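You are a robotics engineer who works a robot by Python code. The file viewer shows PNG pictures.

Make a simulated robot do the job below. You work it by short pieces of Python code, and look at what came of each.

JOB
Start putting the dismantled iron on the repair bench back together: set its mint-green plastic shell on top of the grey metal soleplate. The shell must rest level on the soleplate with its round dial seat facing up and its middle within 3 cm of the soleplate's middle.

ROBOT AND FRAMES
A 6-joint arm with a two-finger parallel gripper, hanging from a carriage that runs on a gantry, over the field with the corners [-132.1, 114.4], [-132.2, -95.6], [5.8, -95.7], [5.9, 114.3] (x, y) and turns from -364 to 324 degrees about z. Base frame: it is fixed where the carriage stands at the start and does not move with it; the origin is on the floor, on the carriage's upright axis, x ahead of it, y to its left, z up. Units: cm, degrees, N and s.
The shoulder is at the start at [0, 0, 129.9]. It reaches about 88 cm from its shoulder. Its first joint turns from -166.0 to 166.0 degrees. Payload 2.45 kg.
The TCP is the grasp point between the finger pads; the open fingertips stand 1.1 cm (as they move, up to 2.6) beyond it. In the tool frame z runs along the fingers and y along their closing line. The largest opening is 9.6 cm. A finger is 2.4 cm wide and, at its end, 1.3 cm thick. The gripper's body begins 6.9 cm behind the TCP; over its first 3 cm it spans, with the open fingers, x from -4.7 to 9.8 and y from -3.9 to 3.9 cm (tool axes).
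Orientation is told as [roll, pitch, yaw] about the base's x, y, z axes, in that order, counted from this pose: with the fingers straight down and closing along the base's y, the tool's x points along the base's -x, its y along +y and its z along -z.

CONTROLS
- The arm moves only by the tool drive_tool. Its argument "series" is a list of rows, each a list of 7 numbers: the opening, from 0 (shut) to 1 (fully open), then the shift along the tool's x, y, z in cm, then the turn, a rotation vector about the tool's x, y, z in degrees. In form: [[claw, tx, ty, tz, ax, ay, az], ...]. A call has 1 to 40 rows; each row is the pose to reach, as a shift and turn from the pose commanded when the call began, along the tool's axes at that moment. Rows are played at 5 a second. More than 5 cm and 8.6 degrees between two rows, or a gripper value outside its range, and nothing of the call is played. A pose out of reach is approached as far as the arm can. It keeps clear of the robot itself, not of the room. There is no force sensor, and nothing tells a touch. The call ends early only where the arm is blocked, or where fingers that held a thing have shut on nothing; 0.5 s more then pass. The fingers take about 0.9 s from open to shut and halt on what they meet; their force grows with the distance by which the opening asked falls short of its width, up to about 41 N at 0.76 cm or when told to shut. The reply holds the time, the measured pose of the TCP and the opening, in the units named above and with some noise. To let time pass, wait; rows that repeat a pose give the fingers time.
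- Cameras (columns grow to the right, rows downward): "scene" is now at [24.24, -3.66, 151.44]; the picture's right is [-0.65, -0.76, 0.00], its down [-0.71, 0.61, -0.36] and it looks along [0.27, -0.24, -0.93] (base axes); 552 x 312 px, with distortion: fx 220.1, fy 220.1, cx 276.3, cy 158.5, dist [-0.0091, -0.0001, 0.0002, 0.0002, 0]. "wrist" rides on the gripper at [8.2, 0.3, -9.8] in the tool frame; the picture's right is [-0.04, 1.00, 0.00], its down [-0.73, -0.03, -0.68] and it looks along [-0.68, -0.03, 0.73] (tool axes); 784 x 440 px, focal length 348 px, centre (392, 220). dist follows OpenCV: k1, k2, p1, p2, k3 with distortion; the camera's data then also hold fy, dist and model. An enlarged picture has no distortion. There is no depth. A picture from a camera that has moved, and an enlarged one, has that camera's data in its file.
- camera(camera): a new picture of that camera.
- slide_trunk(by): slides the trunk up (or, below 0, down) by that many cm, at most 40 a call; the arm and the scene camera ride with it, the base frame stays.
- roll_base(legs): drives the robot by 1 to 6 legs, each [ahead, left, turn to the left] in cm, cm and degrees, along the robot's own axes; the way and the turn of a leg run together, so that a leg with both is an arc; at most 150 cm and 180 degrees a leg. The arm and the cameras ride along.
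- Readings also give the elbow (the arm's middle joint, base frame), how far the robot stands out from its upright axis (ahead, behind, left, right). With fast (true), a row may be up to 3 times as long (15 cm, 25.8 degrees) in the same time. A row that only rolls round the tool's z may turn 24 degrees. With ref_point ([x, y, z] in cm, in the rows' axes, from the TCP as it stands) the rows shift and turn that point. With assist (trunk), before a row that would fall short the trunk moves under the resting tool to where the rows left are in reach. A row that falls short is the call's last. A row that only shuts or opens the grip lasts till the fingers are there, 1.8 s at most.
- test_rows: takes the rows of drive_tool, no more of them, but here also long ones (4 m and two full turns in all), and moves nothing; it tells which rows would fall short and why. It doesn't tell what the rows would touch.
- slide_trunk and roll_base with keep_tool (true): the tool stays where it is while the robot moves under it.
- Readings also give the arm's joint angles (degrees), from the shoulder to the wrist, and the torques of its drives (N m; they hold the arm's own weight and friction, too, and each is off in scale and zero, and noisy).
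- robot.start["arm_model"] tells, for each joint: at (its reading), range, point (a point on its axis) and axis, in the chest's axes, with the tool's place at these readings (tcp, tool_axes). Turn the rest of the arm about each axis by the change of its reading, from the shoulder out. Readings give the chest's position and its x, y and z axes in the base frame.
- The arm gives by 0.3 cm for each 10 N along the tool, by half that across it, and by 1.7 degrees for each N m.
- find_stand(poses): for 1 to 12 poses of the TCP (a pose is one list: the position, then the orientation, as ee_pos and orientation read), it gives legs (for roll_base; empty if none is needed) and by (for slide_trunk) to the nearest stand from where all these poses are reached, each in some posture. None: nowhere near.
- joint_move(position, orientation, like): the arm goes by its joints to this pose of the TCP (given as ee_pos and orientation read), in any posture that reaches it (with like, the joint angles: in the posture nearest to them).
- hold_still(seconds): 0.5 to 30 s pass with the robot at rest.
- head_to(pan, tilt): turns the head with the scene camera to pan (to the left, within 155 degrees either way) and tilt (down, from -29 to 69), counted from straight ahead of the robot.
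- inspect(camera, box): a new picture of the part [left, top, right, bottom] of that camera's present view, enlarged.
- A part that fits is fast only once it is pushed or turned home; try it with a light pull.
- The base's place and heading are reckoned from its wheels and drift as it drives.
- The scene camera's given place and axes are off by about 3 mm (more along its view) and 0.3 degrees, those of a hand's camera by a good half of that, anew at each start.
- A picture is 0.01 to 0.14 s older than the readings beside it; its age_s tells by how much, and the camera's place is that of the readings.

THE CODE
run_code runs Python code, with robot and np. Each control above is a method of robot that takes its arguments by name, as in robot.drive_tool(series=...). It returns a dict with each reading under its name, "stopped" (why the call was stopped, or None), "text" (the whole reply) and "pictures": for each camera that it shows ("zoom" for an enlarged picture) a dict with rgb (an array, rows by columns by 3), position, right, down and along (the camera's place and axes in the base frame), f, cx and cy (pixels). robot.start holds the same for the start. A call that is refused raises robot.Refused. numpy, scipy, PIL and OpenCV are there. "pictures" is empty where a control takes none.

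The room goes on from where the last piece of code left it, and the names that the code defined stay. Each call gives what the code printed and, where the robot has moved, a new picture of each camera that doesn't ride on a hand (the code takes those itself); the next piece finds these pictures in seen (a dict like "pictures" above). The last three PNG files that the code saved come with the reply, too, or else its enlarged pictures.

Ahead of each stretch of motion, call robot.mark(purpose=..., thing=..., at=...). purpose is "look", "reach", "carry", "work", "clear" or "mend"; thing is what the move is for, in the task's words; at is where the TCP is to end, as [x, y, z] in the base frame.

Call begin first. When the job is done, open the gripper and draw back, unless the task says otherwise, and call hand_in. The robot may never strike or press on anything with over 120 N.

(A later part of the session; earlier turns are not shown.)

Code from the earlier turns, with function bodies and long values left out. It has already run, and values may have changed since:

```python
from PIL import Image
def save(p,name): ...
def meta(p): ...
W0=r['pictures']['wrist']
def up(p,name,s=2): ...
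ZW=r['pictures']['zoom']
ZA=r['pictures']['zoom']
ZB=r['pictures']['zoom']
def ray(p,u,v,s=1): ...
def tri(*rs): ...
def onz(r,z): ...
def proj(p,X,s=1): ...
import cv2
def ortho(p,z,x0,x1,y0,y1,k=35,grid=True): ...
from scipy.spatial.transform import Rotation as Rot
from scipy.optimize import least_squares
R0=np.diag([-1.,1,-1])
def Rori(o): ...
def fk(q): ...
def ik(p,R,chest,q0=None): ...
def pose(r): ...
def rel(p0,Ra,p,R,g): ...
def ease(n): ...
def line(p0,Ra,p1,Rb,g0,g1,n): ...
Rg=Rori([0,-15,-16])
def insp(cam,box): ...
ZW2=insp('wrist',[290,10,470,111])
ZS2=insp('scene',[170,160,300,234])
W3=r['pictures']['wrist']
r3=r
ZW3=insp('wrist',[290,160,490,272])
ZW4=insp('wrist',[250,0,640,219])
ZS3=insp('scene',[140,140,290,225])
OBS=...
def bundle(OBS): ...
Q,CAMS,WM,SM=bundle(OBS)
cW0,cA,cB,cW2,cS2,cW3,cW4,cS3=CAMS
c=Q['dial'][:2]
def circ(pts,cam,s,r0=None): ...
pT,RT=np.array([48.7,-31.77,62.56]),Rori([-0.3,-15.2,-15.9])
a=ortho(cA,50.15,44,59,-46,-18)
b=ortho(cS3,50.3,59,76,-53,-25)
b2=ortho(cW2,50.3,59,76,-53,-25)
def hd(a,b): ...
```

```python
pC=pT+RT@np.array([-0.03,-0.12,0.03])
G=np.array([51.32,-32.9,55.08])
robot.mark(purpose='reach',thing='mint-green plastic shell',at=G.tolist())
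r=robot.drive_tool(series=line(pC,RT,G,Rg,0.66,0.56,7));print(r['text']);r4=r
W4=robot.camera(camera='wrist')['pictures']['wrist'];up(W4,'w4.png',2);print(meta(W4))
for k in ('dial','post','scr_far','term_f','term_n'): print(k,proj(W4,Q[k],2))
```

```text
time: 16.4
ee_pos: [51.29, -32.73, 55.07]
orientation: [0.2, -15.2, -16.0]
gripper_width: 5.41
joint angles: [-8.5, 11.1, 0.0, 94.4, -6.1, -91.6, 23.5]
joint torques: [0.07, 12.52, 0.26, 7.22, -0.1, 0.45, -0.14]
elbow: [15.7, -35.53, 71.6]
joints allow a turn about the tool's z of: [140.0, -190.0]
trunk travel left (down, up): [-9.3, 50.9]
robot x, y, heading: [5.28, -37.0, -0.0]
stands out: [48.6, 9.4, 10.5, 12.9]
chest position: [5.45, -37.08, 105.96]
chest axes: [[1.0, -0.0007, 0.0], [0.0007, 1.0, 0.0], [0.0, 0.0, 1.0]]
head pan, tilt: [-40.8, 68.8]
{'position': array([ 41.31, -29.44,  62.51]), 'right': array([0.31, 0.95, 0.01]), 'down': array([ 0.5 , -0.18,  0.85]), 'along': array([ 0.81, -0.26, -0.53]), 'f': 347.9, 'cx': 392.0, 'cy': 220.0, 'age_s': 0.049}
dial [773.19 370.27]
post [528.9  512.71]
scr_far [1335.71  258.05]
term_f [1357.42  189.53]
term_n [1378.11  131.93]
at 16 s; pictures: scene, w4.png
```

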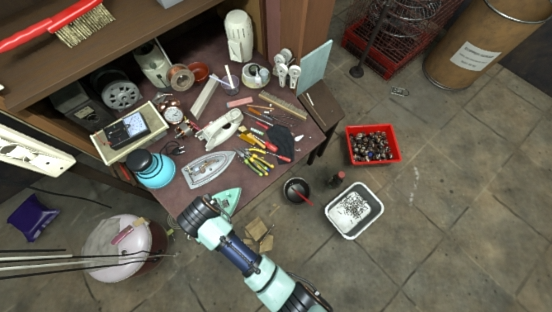

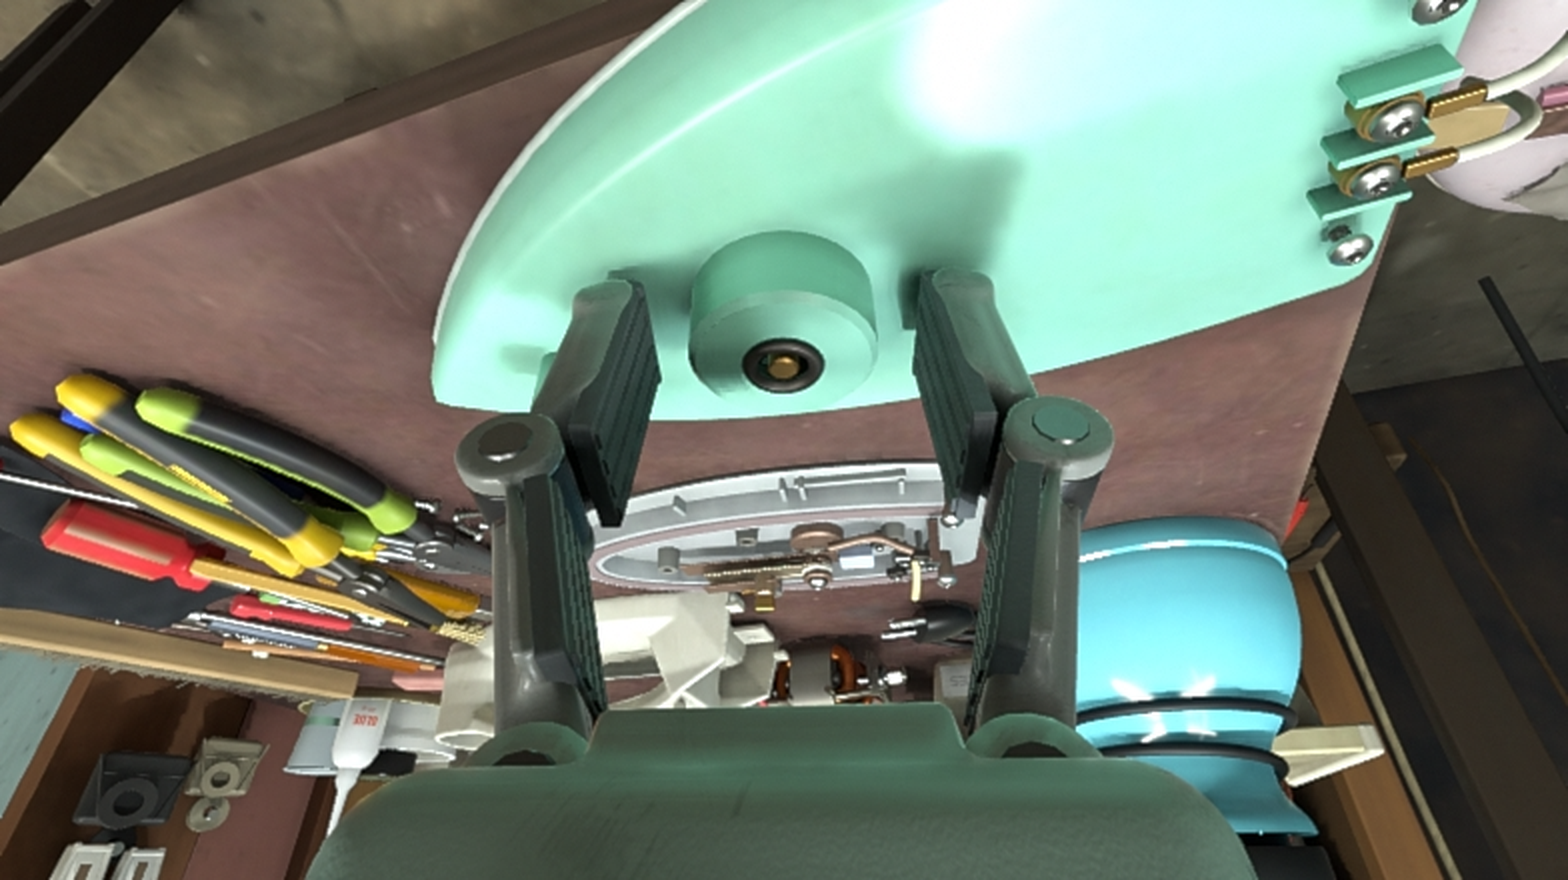

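```python
def pnp(pic,obs,pts,s=2,prior=(.3,.3)):
    A=np.stack([pic['right'],pic['down'],pic['along']],1)
    def cam(x):
        B=Rot.from_rotvec(x[3:],degrees=True).as_matrix()@A;p=dict(pic);p.update(position=pic['position']+x[:3],right=B[:,0],down=B[:,1],along=B[:,2]);return p
    f=lambda x:np.r_[np.concatenate([proj(cam(x),pts[k],s)-np.array(v) for k,v in obs.items()]),x[:3]/prior[0],x[3:]/prior[1]]
    o=least_squares(f,np.zeros(6));print('pnp',o.x,o.fun[:-6]);return cam(o.x)
c4=pnp(W4,{'dial':(783,368),'scr_far':(1356,253),'term_f':(1381,185),'term_n':(1403,128),'p1':(951,521),'p2':(946,583),'therm':(818,583),'boss_f':(668,568),'boss_n':(746,542)},Q)
robot.mark(purpose='reach',thing='mint-green plastic shell',at=G.tolist())
r=robot.drive_tool(series=[[0,0,0,0,0,0,0]]);print(r['text']);r5=r
W5=robot.camera(camera='wrist')['pictures']['wrist'];up(W5,'w5.png',2);print(meta(W5))
```

```text
pnp [ 0.03 -0.25 -0.17 -0.1  -0.45  0.06] [ 0.63  0.26 -0.88  1.57 -0.89  0.03  0.55 -1.7   1.97  2.47  1.01 -1.37
 -0.36  1.75 -1.5  -0.09 -0.13 -2.66]
time: 17.1
ee_pos: [51.28, -32.74, 55.05]
orientation: [0.2, -15.2, -16.0]
gripper_width: 3.41
joint angles: [-8.5, 11.1, 0.0, 94.4, -6.2, -91.6, 23.5]
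joint torques: [-0.28, 12.9, 0.14, 7.36, -0.19, 0.44, -0.11]
elbow: [15.7, -35.53, 71.6]
joints allow a turn about the tool's z of: [140.0, -190.0]
trunk travel left (down, up): [-9.3, 50.9]
robot x, y, heading: [5.28, -37.0, -0.0]
stands out: [48.6, 9.4, 10.5, 12.9]
chest position: [5.45, -37.08, 105.96]
chest axes: [[1.0, -0.0007, 0.0], [0.0007, 1.0, 0.0], [0.0, 0.0, 1.0]]
head pan, tilt: [-40.8, 68.8]
{'position': array([ 41.3 , -29.44,  62.49]), 'right': array([0.31, 0.95, 0.01]), 'down': array([ 0.5 , -0.18,  0.85]), 'along': array([ 0.81, -0.26, -0.53]), 'f': 347.9, 'cx': 392.0, 'cy': 220.0, 'age_s': 0.035}
at 17 s; pictures: scene, w5.png
```

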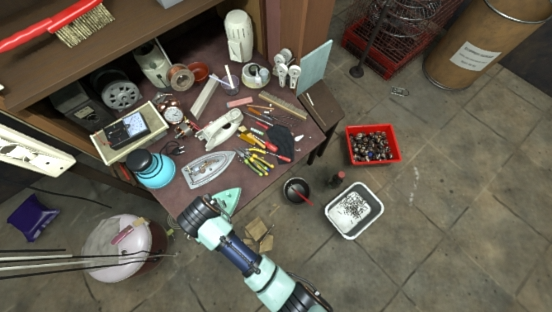

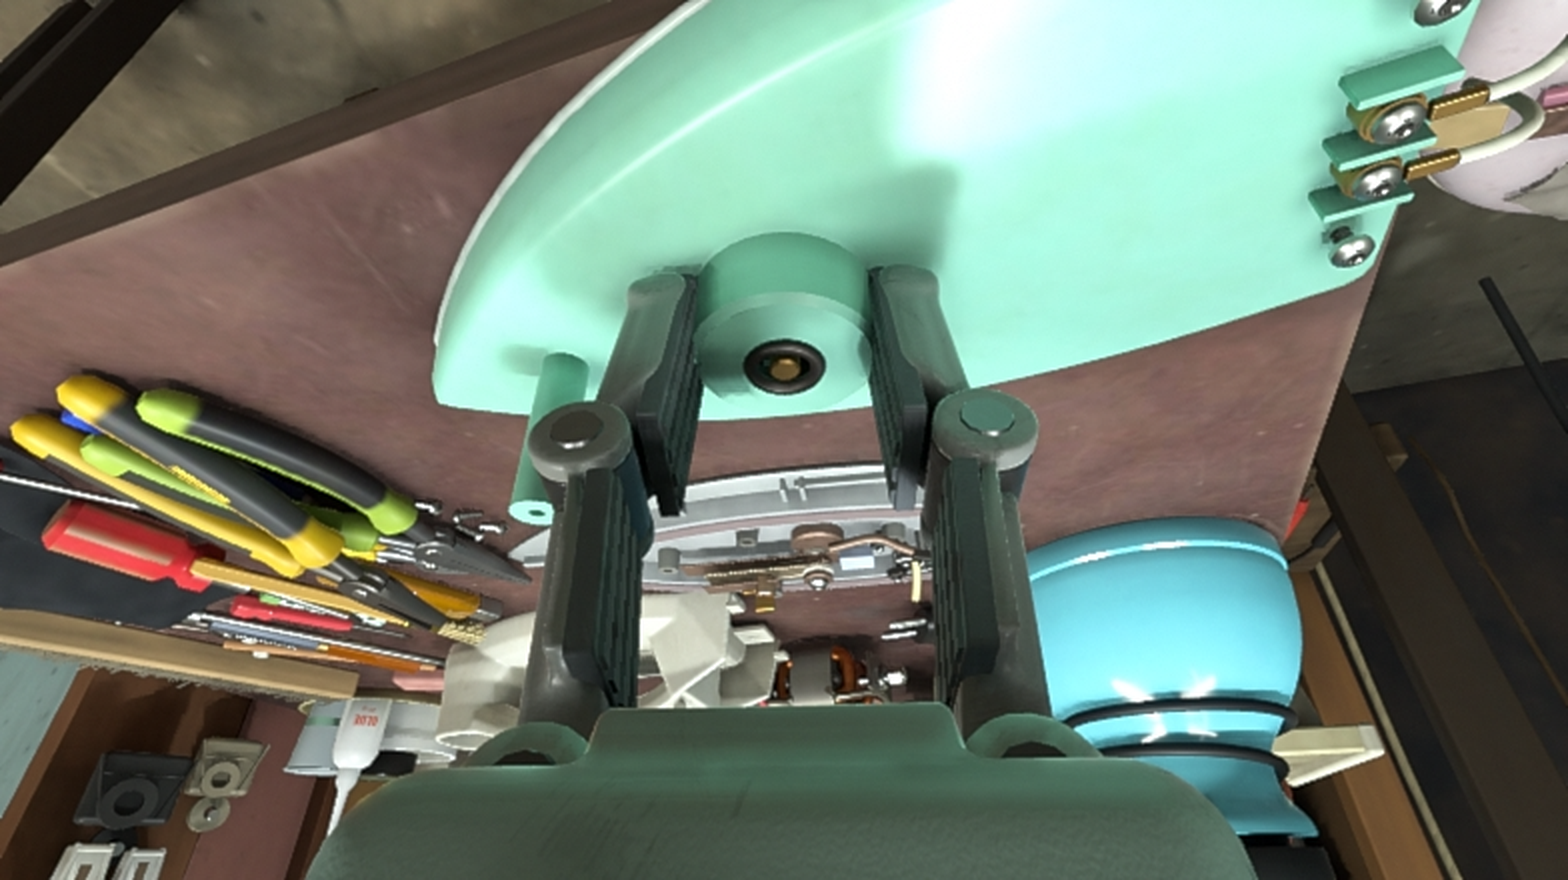

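```python
D0=np.array([51.75,-33.01,0]);D1=np.array([66.36,-40.61,0]);TH=-12.95
def held(s,h,d=np.zeros(3),dth=0):
    Rz=Rot.from_euler('z',TH*s+dth,degrees=True).as_matrix()
    return D0+(D1-D0)*s+d+Rz@(G-D0)+[0,0,h],Rz@Rg
sm=lambda t:(lambda t:t*t*(3-2*t))(np.clip(t,0,1))
n=15;rows=[]
for i in range(1,n+1):
    t=i/n;s=sm((t-.17)/.8);h=6*sm(t/.45)-1.5*sm((t-.65)/.35)
    p,R=held(s,h);rows.append(rel(G,Rg,p,R,0))
t=robot.test_rows(series=rows)['text'];print(t)
if 'every row' in t:
    robot.mark(purpose='carry',thing='mint-green plastic shell',at=p.tolist())
    r=robot.drive_tool(series=rows);print(r['text']);r6=r;CUR=(p,R);print(p)
    W6=robot.camera(camera='wrist')['pictures']['wrist'];up(W6,'w6.png',2);print(meta(W6))
    ZS6=insp('scene',[140,120,290,205]);up(ZS6,'zs6.png',3)
```

```text
every row is in reach
time: 20.5
ee_pos: [65.78, -40.33, 59.57]
orientation: [-0.1, -15.0, -28.9]
gripper_width: 3.41
joint angles: [0.3, 38.3, 0.0, 59.7, -7.2, -84.9, 28.3]
joint torques: [0.07, 20.71, 0.36, 7.99, -0.09, 0.29, -0.16]
elbow: [30.12, -37.02, 80.48]
joints allow a turn about the tool's z of: [140.0, -200.0]
trunk travel left (down, up): [-9.3, 50.9]
robot x, y, heading: [5.28, -37.0, -0.0]
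stands out: [63.4, 9.4, 9.4, 12.9]
chest position: [5.44, -37.08, 105.96]
chest axes: [[1.0, -0.0007, -0.0001], [0.0007, 1.0, 0.0], [0.0001, 0.0, 1.0]]
head pan, tilt: [-40.8, 68.8]
[ 65.97 -40.41  59.58]
{'position': array([ 56.8 , -34.97,  66.98]), 'right': array([0.51, 0.86, 0.01]), 'down': array([ 0.45, -0.28,  0.85]), 'along': array([ 0.73, -0.43, -0.53]), 'f': 347.9, 'cx': 392.0, 'cy': 220.0, 'age_s': 0.049}
at 21 s; pictures: scene, w6.png, zs6.png
```

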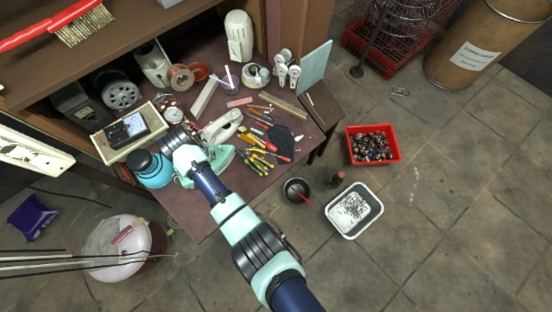

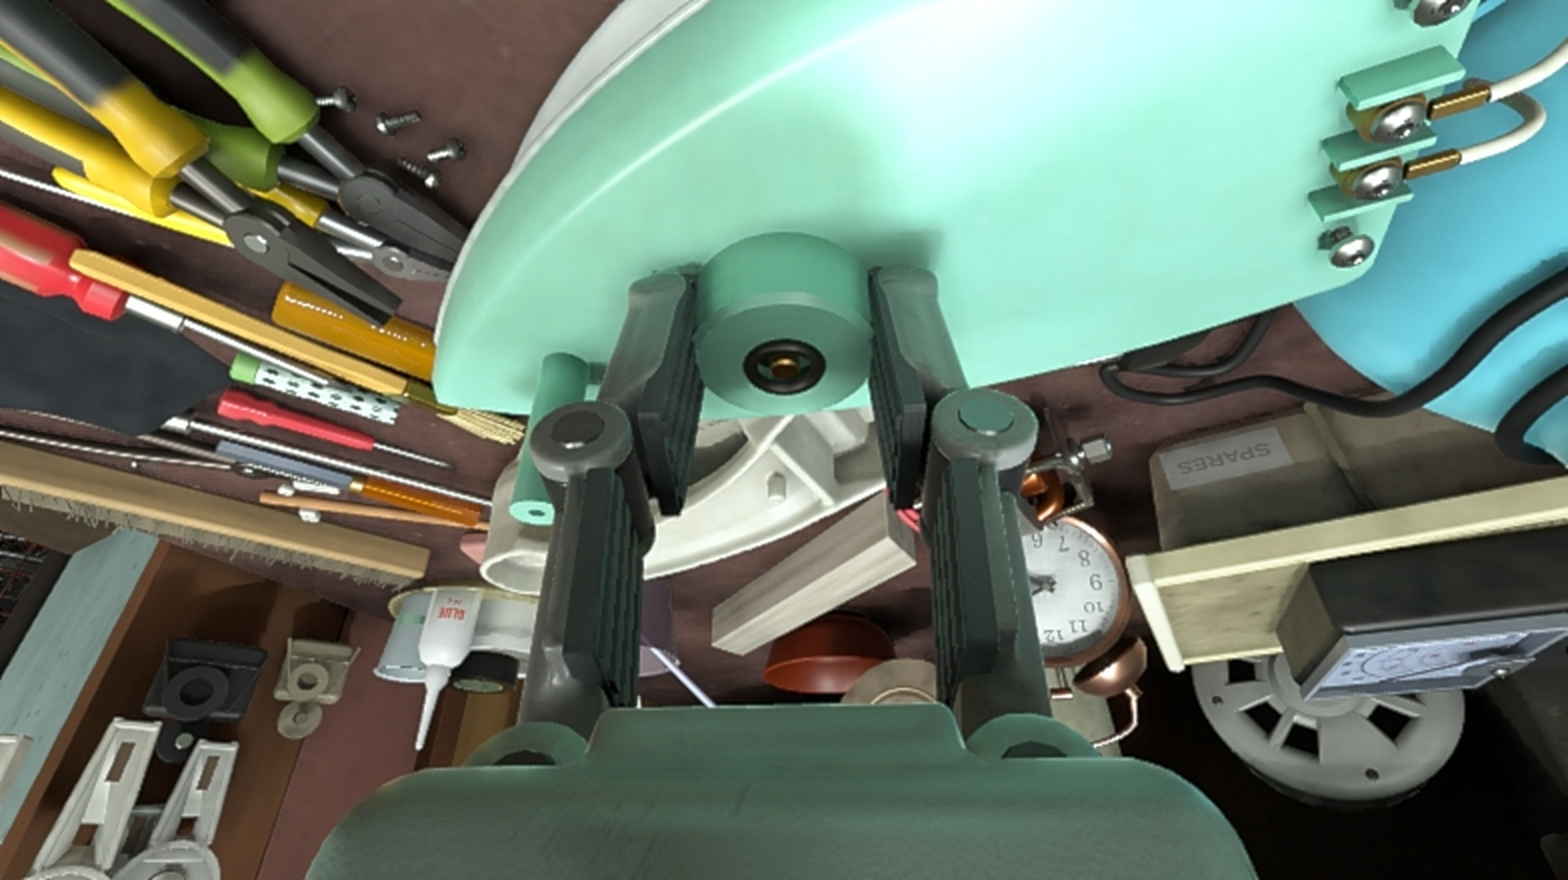

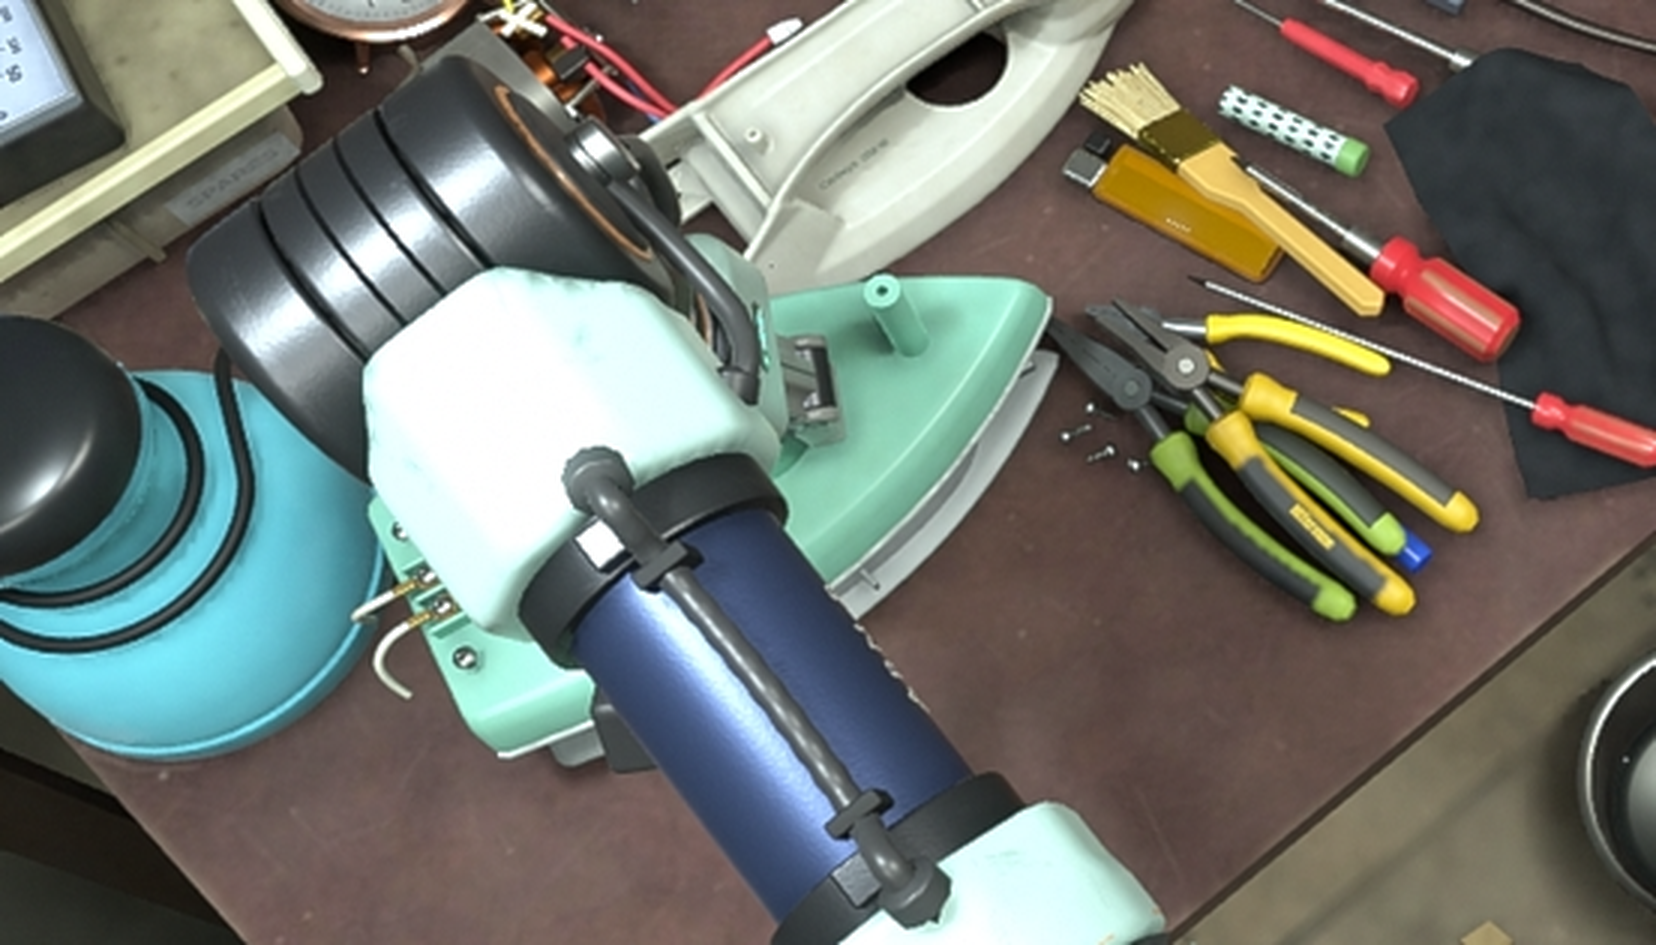

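```python
def corr(pic,ref):
    p=dict(pic);p.update({k:ref[k] for k in('position','right','down','along')});return p
def shellpt(X,h):
    return D1+Rot.from_euler('z',TH,degrees=True).as_matrix()@(np.array(X)-D0)+[0,0,h]
c6=corr(ZS6,cS3);errs=[]
for k,uv in {'post':(882,291),'scr_near':(463,658),'term_n':(443,608)}.items():
    X=shellpt(Q[k],4.5);e=onz(ray(c6,*uv,3),X[2])-X;errs.append(e);print(k,proj(c6,X,3),e)
E=np.mean(errs,0);print(E)
def wr(): return robot.camera(camera='wrist')['pictures']['wrist']
def inhand(W):
    out=[]
    a=cv2.cvtColor(np.asarray(W6['rgb']).astype('uint8'),cv2.COLOR_RGB2GRAY);b=cv2.cvtColor(np.asarray(W['rgb']).astype('uint8'),cv2.COLOR_RGB2GRAY)
    for (u,v,h) in ((392,183,18),(692,76,24),(267,255,8)):
        m=cv2.matchTemplate(b[v-h-15:v+h+15,u-h-15:u+h+15],a[v-h:v+h,u-h:u+h],cv2.TM_CCOEFF_NORMED);l=cv2.minMaxLoc(m)[3];out.append((l[0]-15,l[1]-15))
    return out
if np.linalg.norm(E)<0.6:
    dE=-E*0.8
    robot.mark(purpose='carry',thing='mint-green plastic shell',at=held(1,1.0,dE)[0].tolist())
    for h,n in ((3.0,3),(2.3,2),(1.6,2),(1.0,2)):
        p,R=held(1,h,dE);r=robot.drive_tool(series=line(*CUR,p,R,0,0,n));CUR=(p,R);H=h
        W7=wr();ih=inhand(W7);print(h,p,r['ee_pos'],r['orientation'],r['joint torques'],r['gripper_width'],ih,r['stopped'])
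        if r['stopped'] or r['joint torques'][1]<17.5 or r['joint torques'][3]<6.0 or np.abs(ih).max()>2: break
    up(W7,'w7.png');ZS7=insp('scene',[140,120,290,205]);up(ZS7,'zs7.png',3)
```

```text
post [880.51 289.51] [-0.07 -0.    0.  ]
scr_near [461.89 654.05] [-0.13  0.04  0.  ]
term_n [438.46 601.49] [-0.27  0.01 -0.  ]
[-0.16  0.02 -0.  ]
3.0 [ 66.09 -40.42  58.08] [66.03, -40.3, 58.14] [-0.1, -15.0, -28.9] [0.02, 21.47, 0.15, 7.93, -0.11, 0.42, -0.09] 3.41 [(0, 0), (0, 0), (0, 0)] None
2.3 [ 66.09 -40.42  57.38] [65.97, -40.22, 57.5] [-0.1, -15.0, -28.9] [0.17, 20.94, 0.21, 7.86, -0.14, 0.41, -0.14] 3.41 [(0, 0), (0, 0), (0, 0)] None
1.6 [ 66.09 -40.42  56.68] [65.96, -40.32, 56.75] [0.0, -15.1, -28.9] [-0.14, 20.63, 0.34, 7.46, -0.06, 0.41, -0.16] 3.41 [(0, 0), (0, 0), (0, 0)] None
1.0 [ 66.09 -40.42  56.08] [66.11, -40.24, 56.73] [0.4, -15.1, -28.8] [0.09, 13.71, 0.26, 3.23, 0.17, 0.46, -0.12] 3.41 [(0, 0), (0, 0), (0, 0)] None
at 24 s; pictures: scene, w7.png, zs7.png
```

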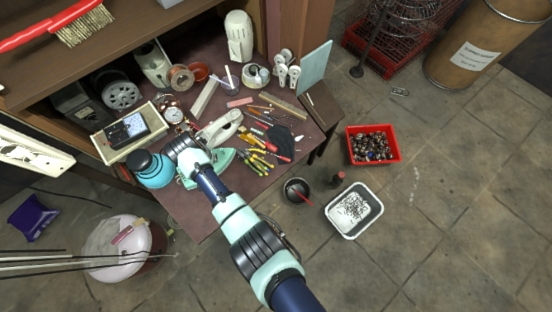

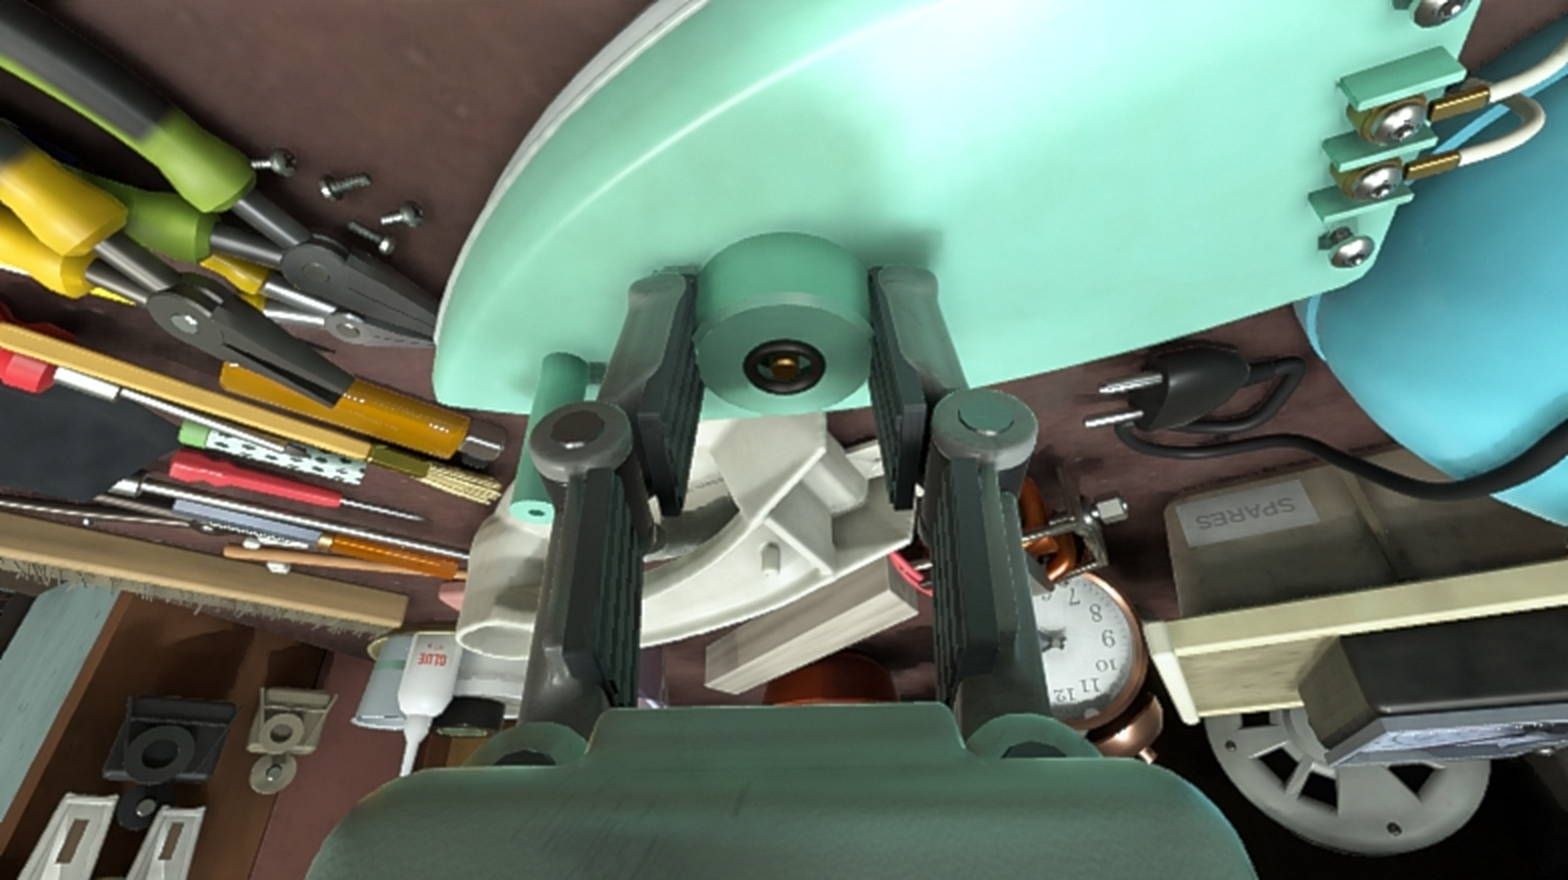

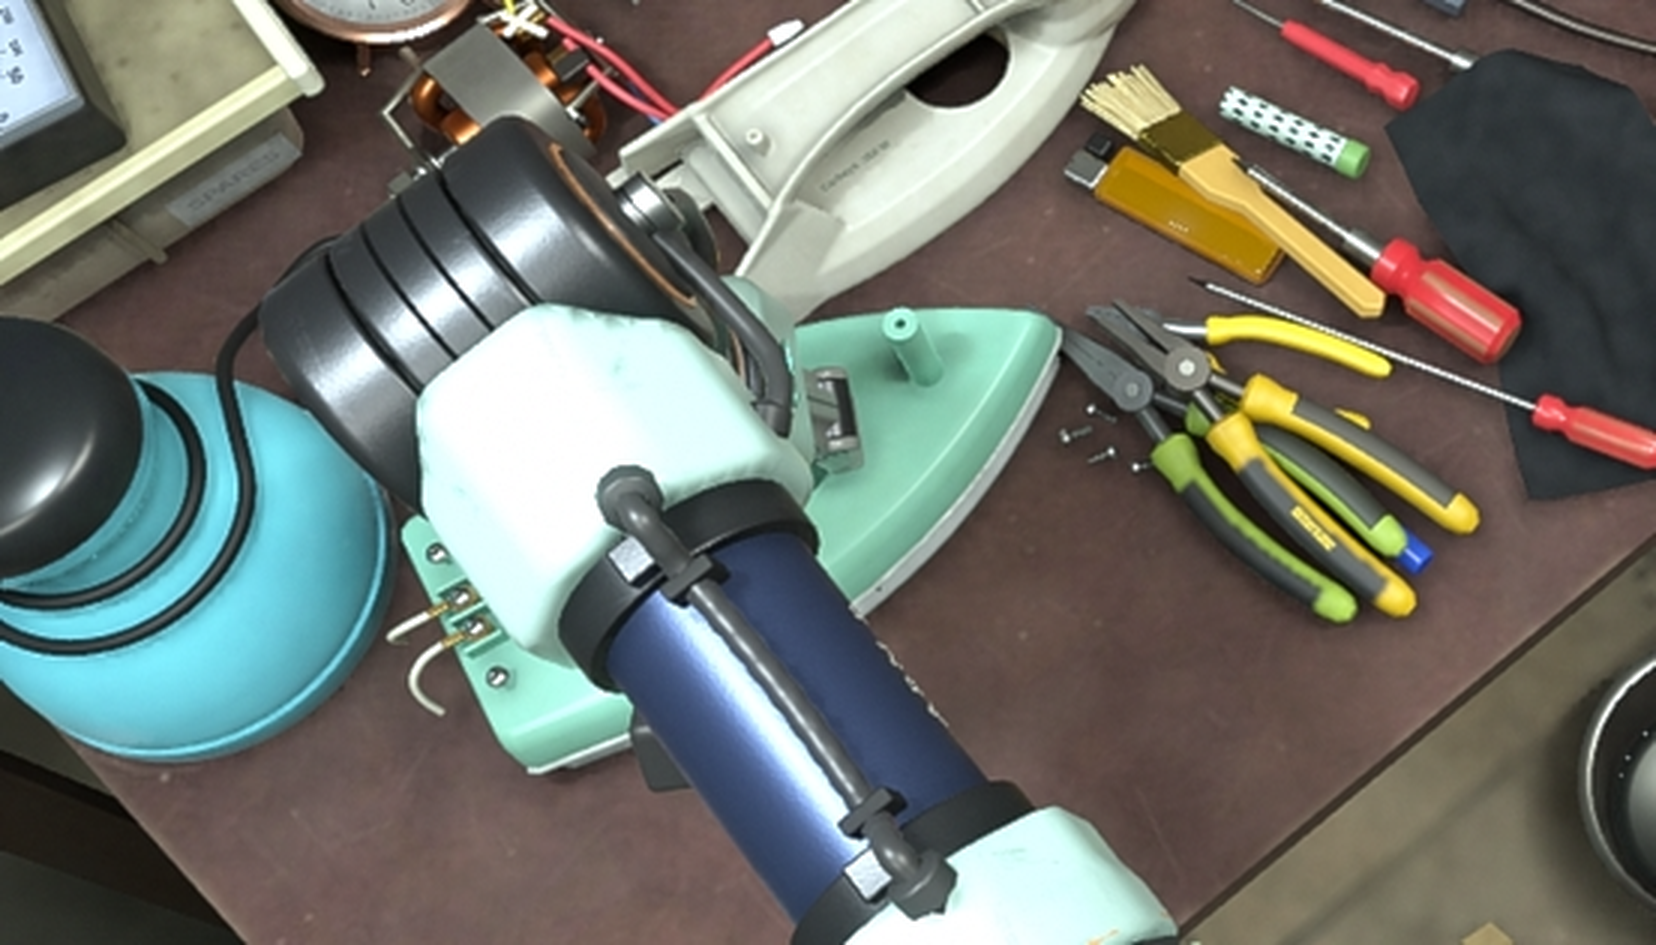

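```python
p,R=held(1,1.65,dE)
robot.mark(purpose='clear',thing='mint-green plastic shell',at=p.tolist())
rows=[rel(*CUR,*held(1,1.5,dE),0),rel(*CUR,*held(1,1.6,dE),0.42),rel(*CUR,p,R,0.56)]
r=robot.drive_tool(series=rows);CUR=(p,R);print(r['text'])
W8=wr();print(inhand(W8));up(W8,'w8.png');ZS8=insp('scene',[140,120,290,205]);up(ZS8,'zs8.png',3)
```

```text
time: 24.9
ee_pos: [66.07, -40.22, 56.67]
orientation: [0.2, -15.0, -28.8]
gripper_width: 5.35
joint angles: [0.4, 38.7, 0.0, 53.5, -7.2, -78.9, 28.9]
joint torques: [-0.06, 21.15, 0.29, 7.25, -0.13, 0.34, -0.14]
elbow: [30.41, -37.25, 80.72]
joints allow a turn about the tool's z of: [140.0, -200.0]
trunk travel left (down, up): [-9.3, 50.9]
robot x, y, heading: [5.28, -37.0, -0.0]
stands out: [64.0, 9.4, 9.4, 12.9]
chest position: [5.45, -37.08, 105.96]
chest axes: [[1.0, -0.0007, 0.0], [0.0007, 1.0, 0.0], [0.0, 0.0, 1.0]]
head pan, tilt: [-40.8, 68.8]
[(3, 1), (-11, -14), (-15, -14)]
at 25 s; pictures: scene, w8.png, zs8.png
```

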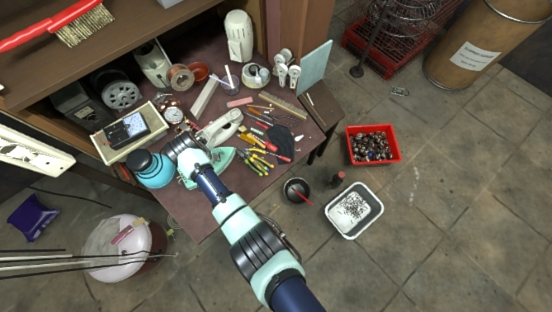

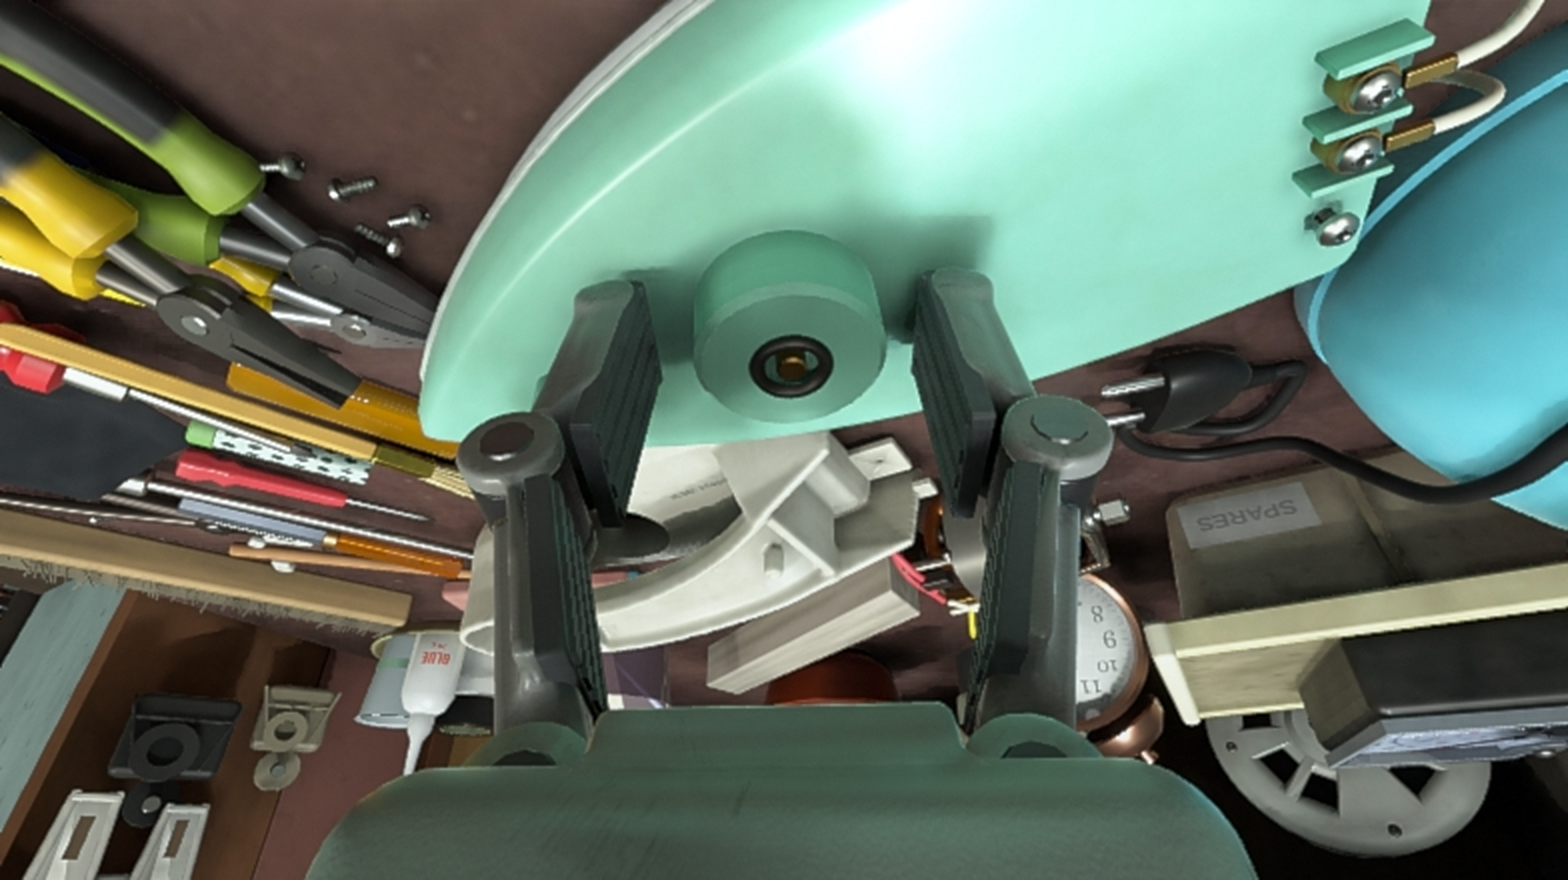

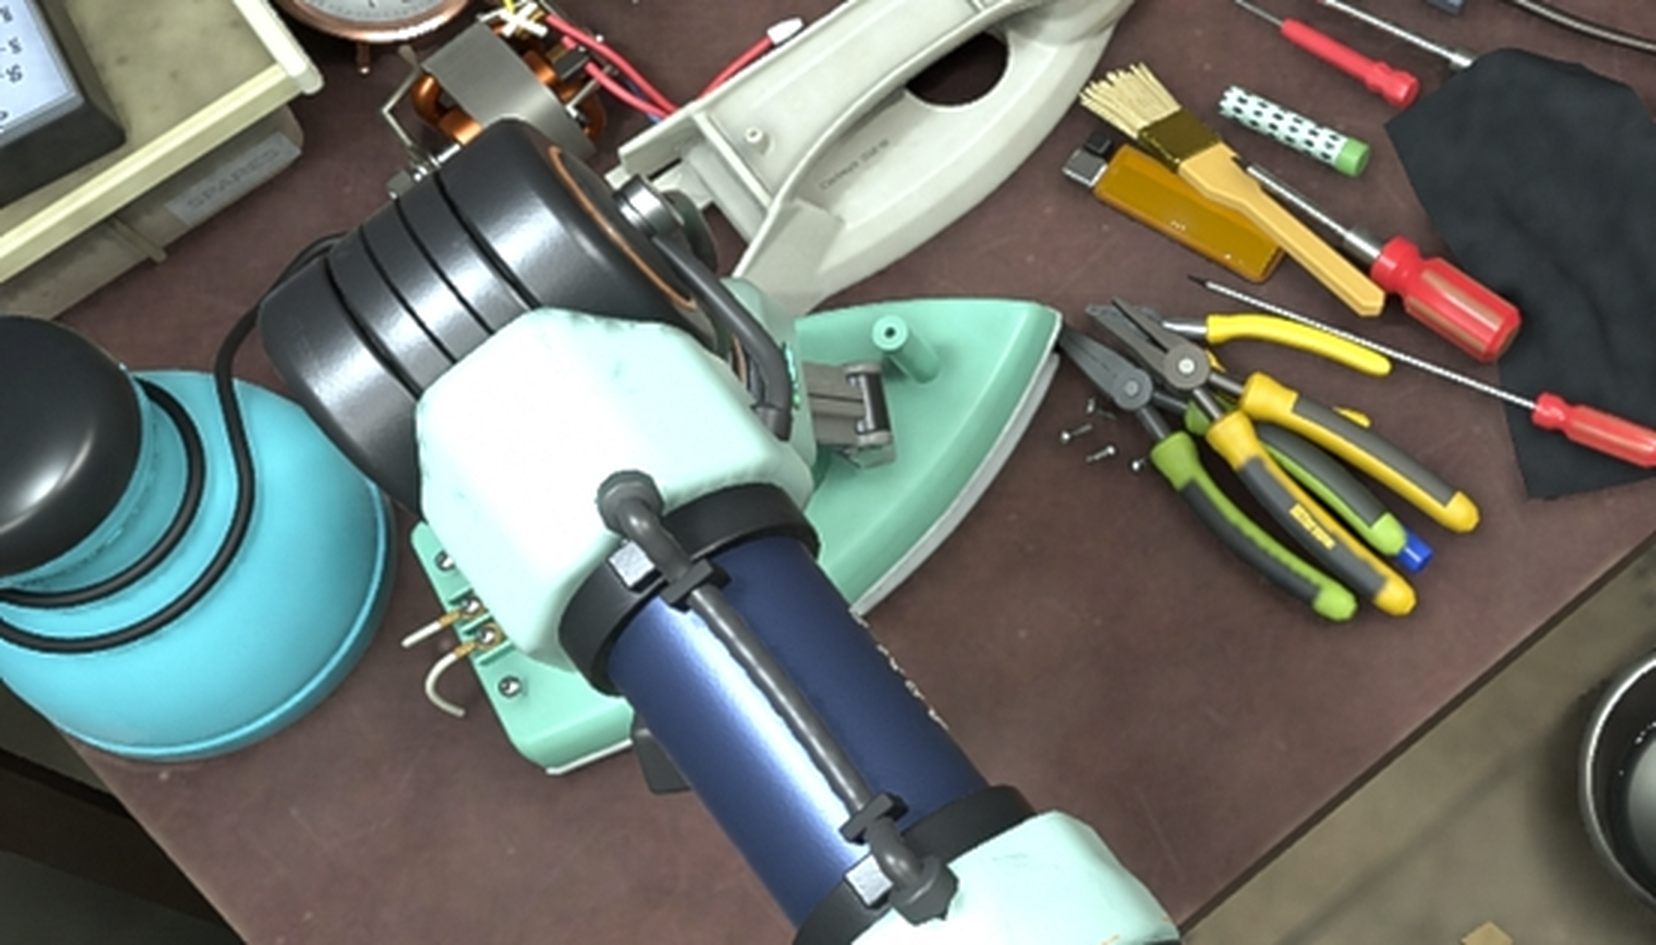

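```python
# shell frame: origin under dial at rim bottom, x to nose, z up
Rs=Rot.from_euler('z',-85.9,degrees=True).as_matrix()
SH={k:Rs.T@(Q[k]-np.array([51.74,-33.02,50])) for k in('dial','post','scr_near','scr_far','term_n','term_f')}
SH['rearnear']=Rs.T@(np.array([46.22,-22.05,50.15])-[51.74,-33.02,50])
Rsp=Rot.from_euler('z',-98.85,degrees=True).as_matrix();SC=np.array([66.45,-40.05,50])
print(SH);print({k:Rsp.T@(Q[k]-SC) for k in('brass','therm','p1','p2','boss_far','boss_f','boss_n','rim','stip')})
def shellfit(obs):
    def f(x):
        R=Rsp@Rot.from_euler('xyz',x[3:],degrees=True).as_matrix();t=SC+Rsp@x[:3]
        return np.concatenate([proj(c,R@SH[k]+t,s)-np.array(uv) for c,s,o in obs for k,uv in o.items()])
    o=least_squares(f,[.5,0,1.6,0,0,0]);print('pos',o.x[:3],'rpy',o.x[3:],'rms',o.fun.std().round(2));return o.x
w7={'dial':(785,370),'scr_far':(1357,254),'term_f':(1383,186),'term_n':(1404,128),'post':(536,513)}
s7={'post':(900,324),'scr_near':(497,677),'term_n':(476,627),'term_f':(461,597),'scr_far':(435,553),'rearnear':(530,773)}
w8={'dial':(792,368),'scr_far':(1341,233),'term_f':(1365,157),'term_n':(1381,95)}
s8={'post':(889,332),'scr_near':(510,686),'term_n':(486,636),'term_f':(470,605),'scr_far':(444,560),'rearnear':(549,773)}
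x7=shellfit([(W7,2,w7),(corr(ZS7,cS3),3,s7)]);x8=shellfit([(W8,2,w8),(corr(ZS8,cS3),3,s8)])
Zd=insp('wrist',[330,140,460,213]);up(Zd,'zd.png')
Zn=insp('wrist',[190,0,390,225]);up(Zn,'zn.png')
```

```text
{'dial': array([-0.  , -0.  ,  3.92]), 'post': array([5.59, 0.03, 5.95]), 'scr_near': array([-10.5 ,  -2.36,   2.67]), 'scr_far': array([-10.5 ,   2.42,   2.73]), 'term_n': array([-10.41,  -0.54,   2.84]), 'term_f': array([-10.41,   0.62,   2.83]), 'rearnear': array([-11.34,  -4.72,   0.15])}
{'brass': array([-1.25,  0.55,  3.26]), 'therm': array([-3.45,  0.34,  2.58]), 'p1': array([-8.75, -3.04,  1.88]), 'p2': array([-8.75,  2.97,  1.87]), 'boss_far': array([-1.26,  2.11,  2.15]), 'boss_f': array([2.94, 0.31, 1.4 ]), 'boss_n': array([-0.85, -1.42,  1.15]), 'rim': array([-8.49, -3.54,  1.14]), 'stip': array([10.26,  0.01,  0.32])}
pos [0.46 0.16 1.57] rpy [-0.46  0.72  0.74] rms 1.53
pos [0.59 0.29 1.61] rpy [ 4.38 -4.41  0.42] rms 2.58
at 25 s; pictures: zd.png, zn.png
```

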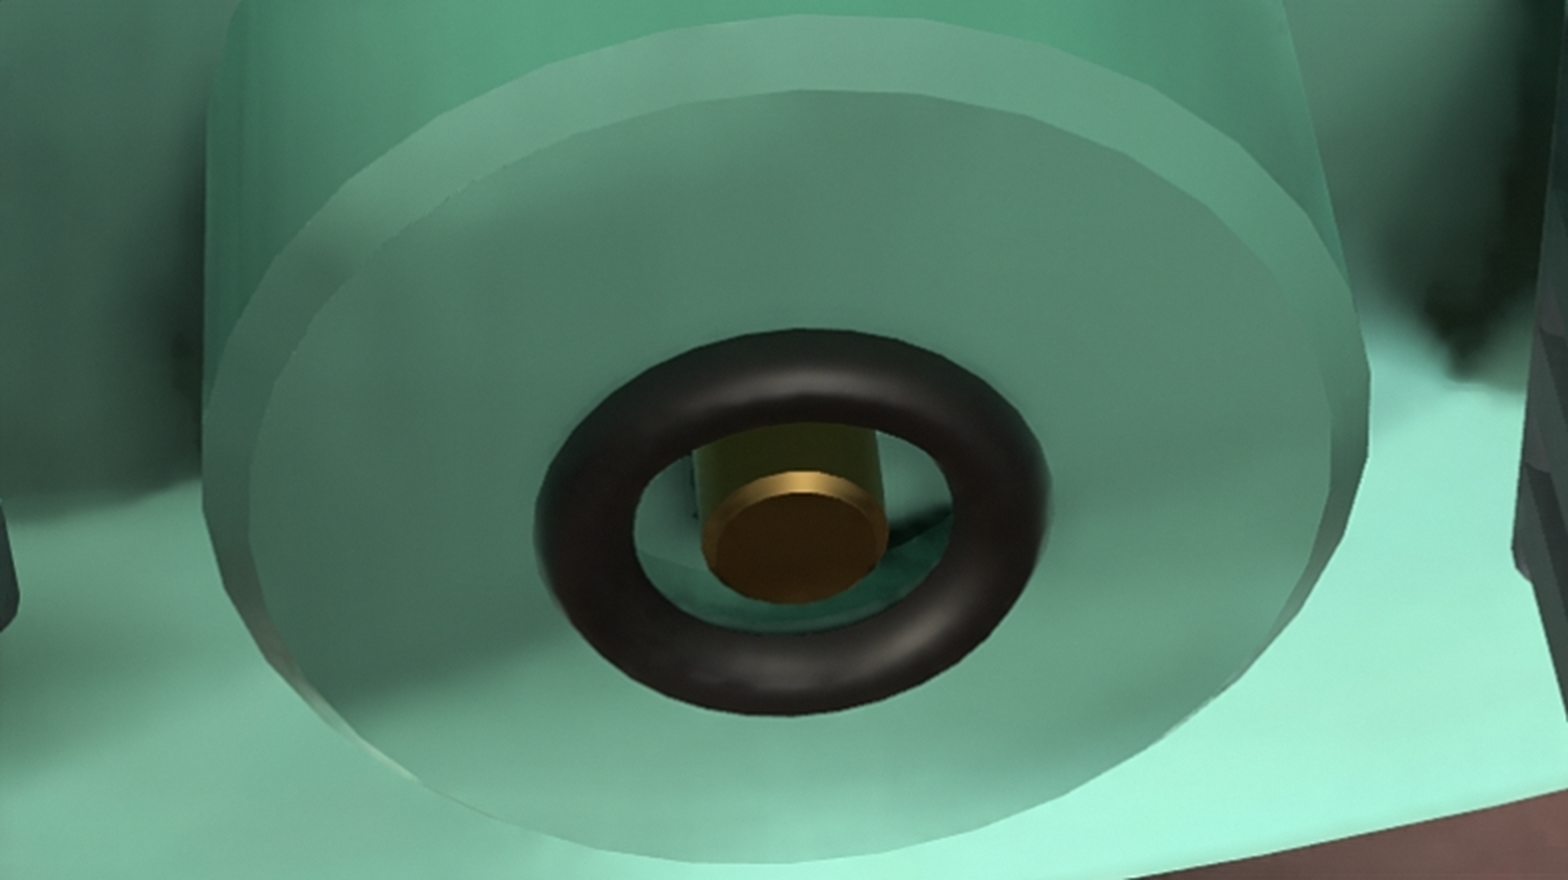

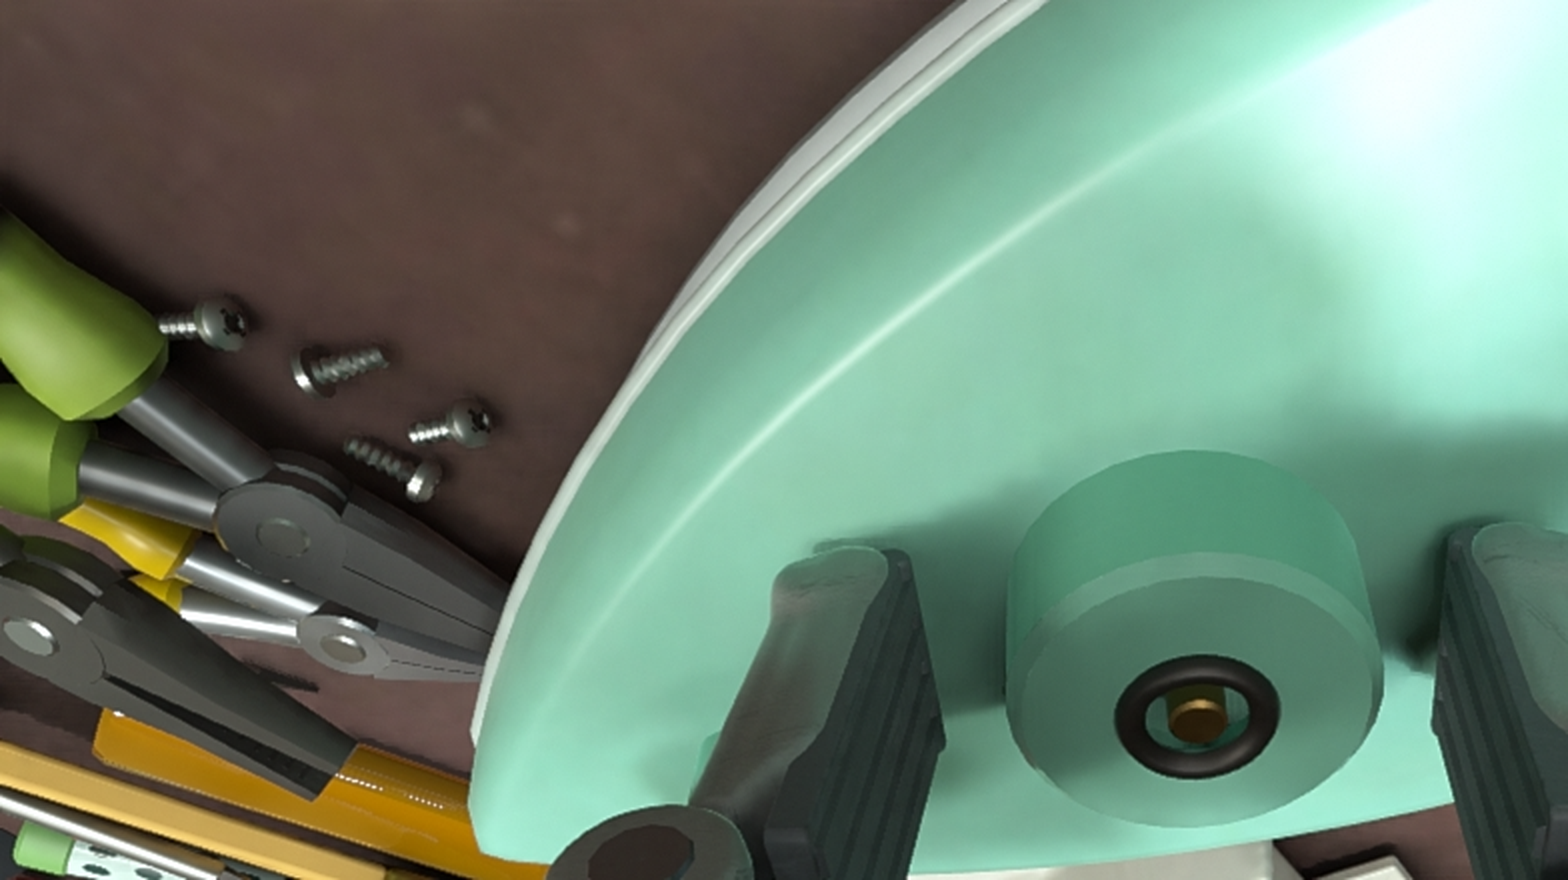

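```python
def gray(p): return cv2.cvtColor(np.asarray(p['rgb']).astype('uint8'),cv2.COLOR_RGB2GRAY).astype('float32')
def static_shift(pic,boxes=((58,66,-62,-53),(76,84,-38,-30),(72,80,-60,-50))):
    out=[]
    for b in boxes:
        a=cv2.cvtColor(ortho(cS3,50.5,*b,k=20,grid=False),cv2.COLOR_RGB2GRAY).astype('float32');c=cv2.cvtColor(ortho(corr(pic,cS3),50.5,*b,k=20,grid=False),cv2.COLOR_RGB2GRAY).astype('float32')
        try:
            cc,M=cv2.findTransformECC(a,c,np.eye(2,3,dtype='float32'),cv2.MOTION_TRANSLATION);out.append((round(cc,2),np.array([M[0,2],-M[1,2]])/20))
        except Exception as e: out.append(None)
    return out
print(static_shift(ZS7),static_shift(ZS8))
for k,uv in s7.items():
    X=onz(ray(corr(ZS7,cS3),*uv,3),51.63+SH[k][2]);print(k,Rsp.T@(X-SC)-SH[k])
ZS9=insp('scene',[160,138,252,196]);up(ZS9,'zs9.png',3)
W9=wr();up(W9,'w9.png')
print(np.abs(gray(W9)-gray(W8)).mean())
for k,a,b in (('ribrear',(1166,163),(1166,137)),('ribA',(867,200),(782,170)),('ribB',(603,285),(449,239)),('wiretip',(1225,718),(1217,628)),('black',(1229,531),(1229,480)),('brassL',(803,665),(700,632)),('brassR',(848,658),(759,628))):
    X,e=tri(ray(cW2,*a,2),ray(cW3,*b,2));print(k,Rsp.T@(X-SC),e)
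```

```text
[(0.71, array([-0.08,  0.03], dtype=float32)), (0.26, array([-0.35,  0.05], dtype=float32)), None] [(0.71, array([-0.03, -0.  ], dtype=float32)), (0.25, array([-0.46, -0.01], dtype=float32)), None]
post [0.55 0.13 1.63]
scr_near [0.55 0.09 1.63]
term_n [0.58 0.03 1.63]
term_f [0.56 0.04 1.63]
scr_far [0.51 0.1  1.63]
rearnear [0.46 0.13 1.63]
11.717089
ribrear [-7.2  -4.71  0.33] [0.01, 0.01]
ribA [-2.85 -4.92  0.4 ] [0.0, 0.0]
ribB [ 1.23 -4.33  0.43] [0.0, 0.0]
wiretip [-7.34  3.45  2.24] [0.0, 0.0]
black [-7.64  0.31  1.85] [0.01, 0.01]
brassL [-0.89  0.56  3.26] [0.02, 0.02]
brassR [-1.63  0.54  3.28] [0.01, 0.01]
at 25 s; pictures: zs9.png, w9.png
```

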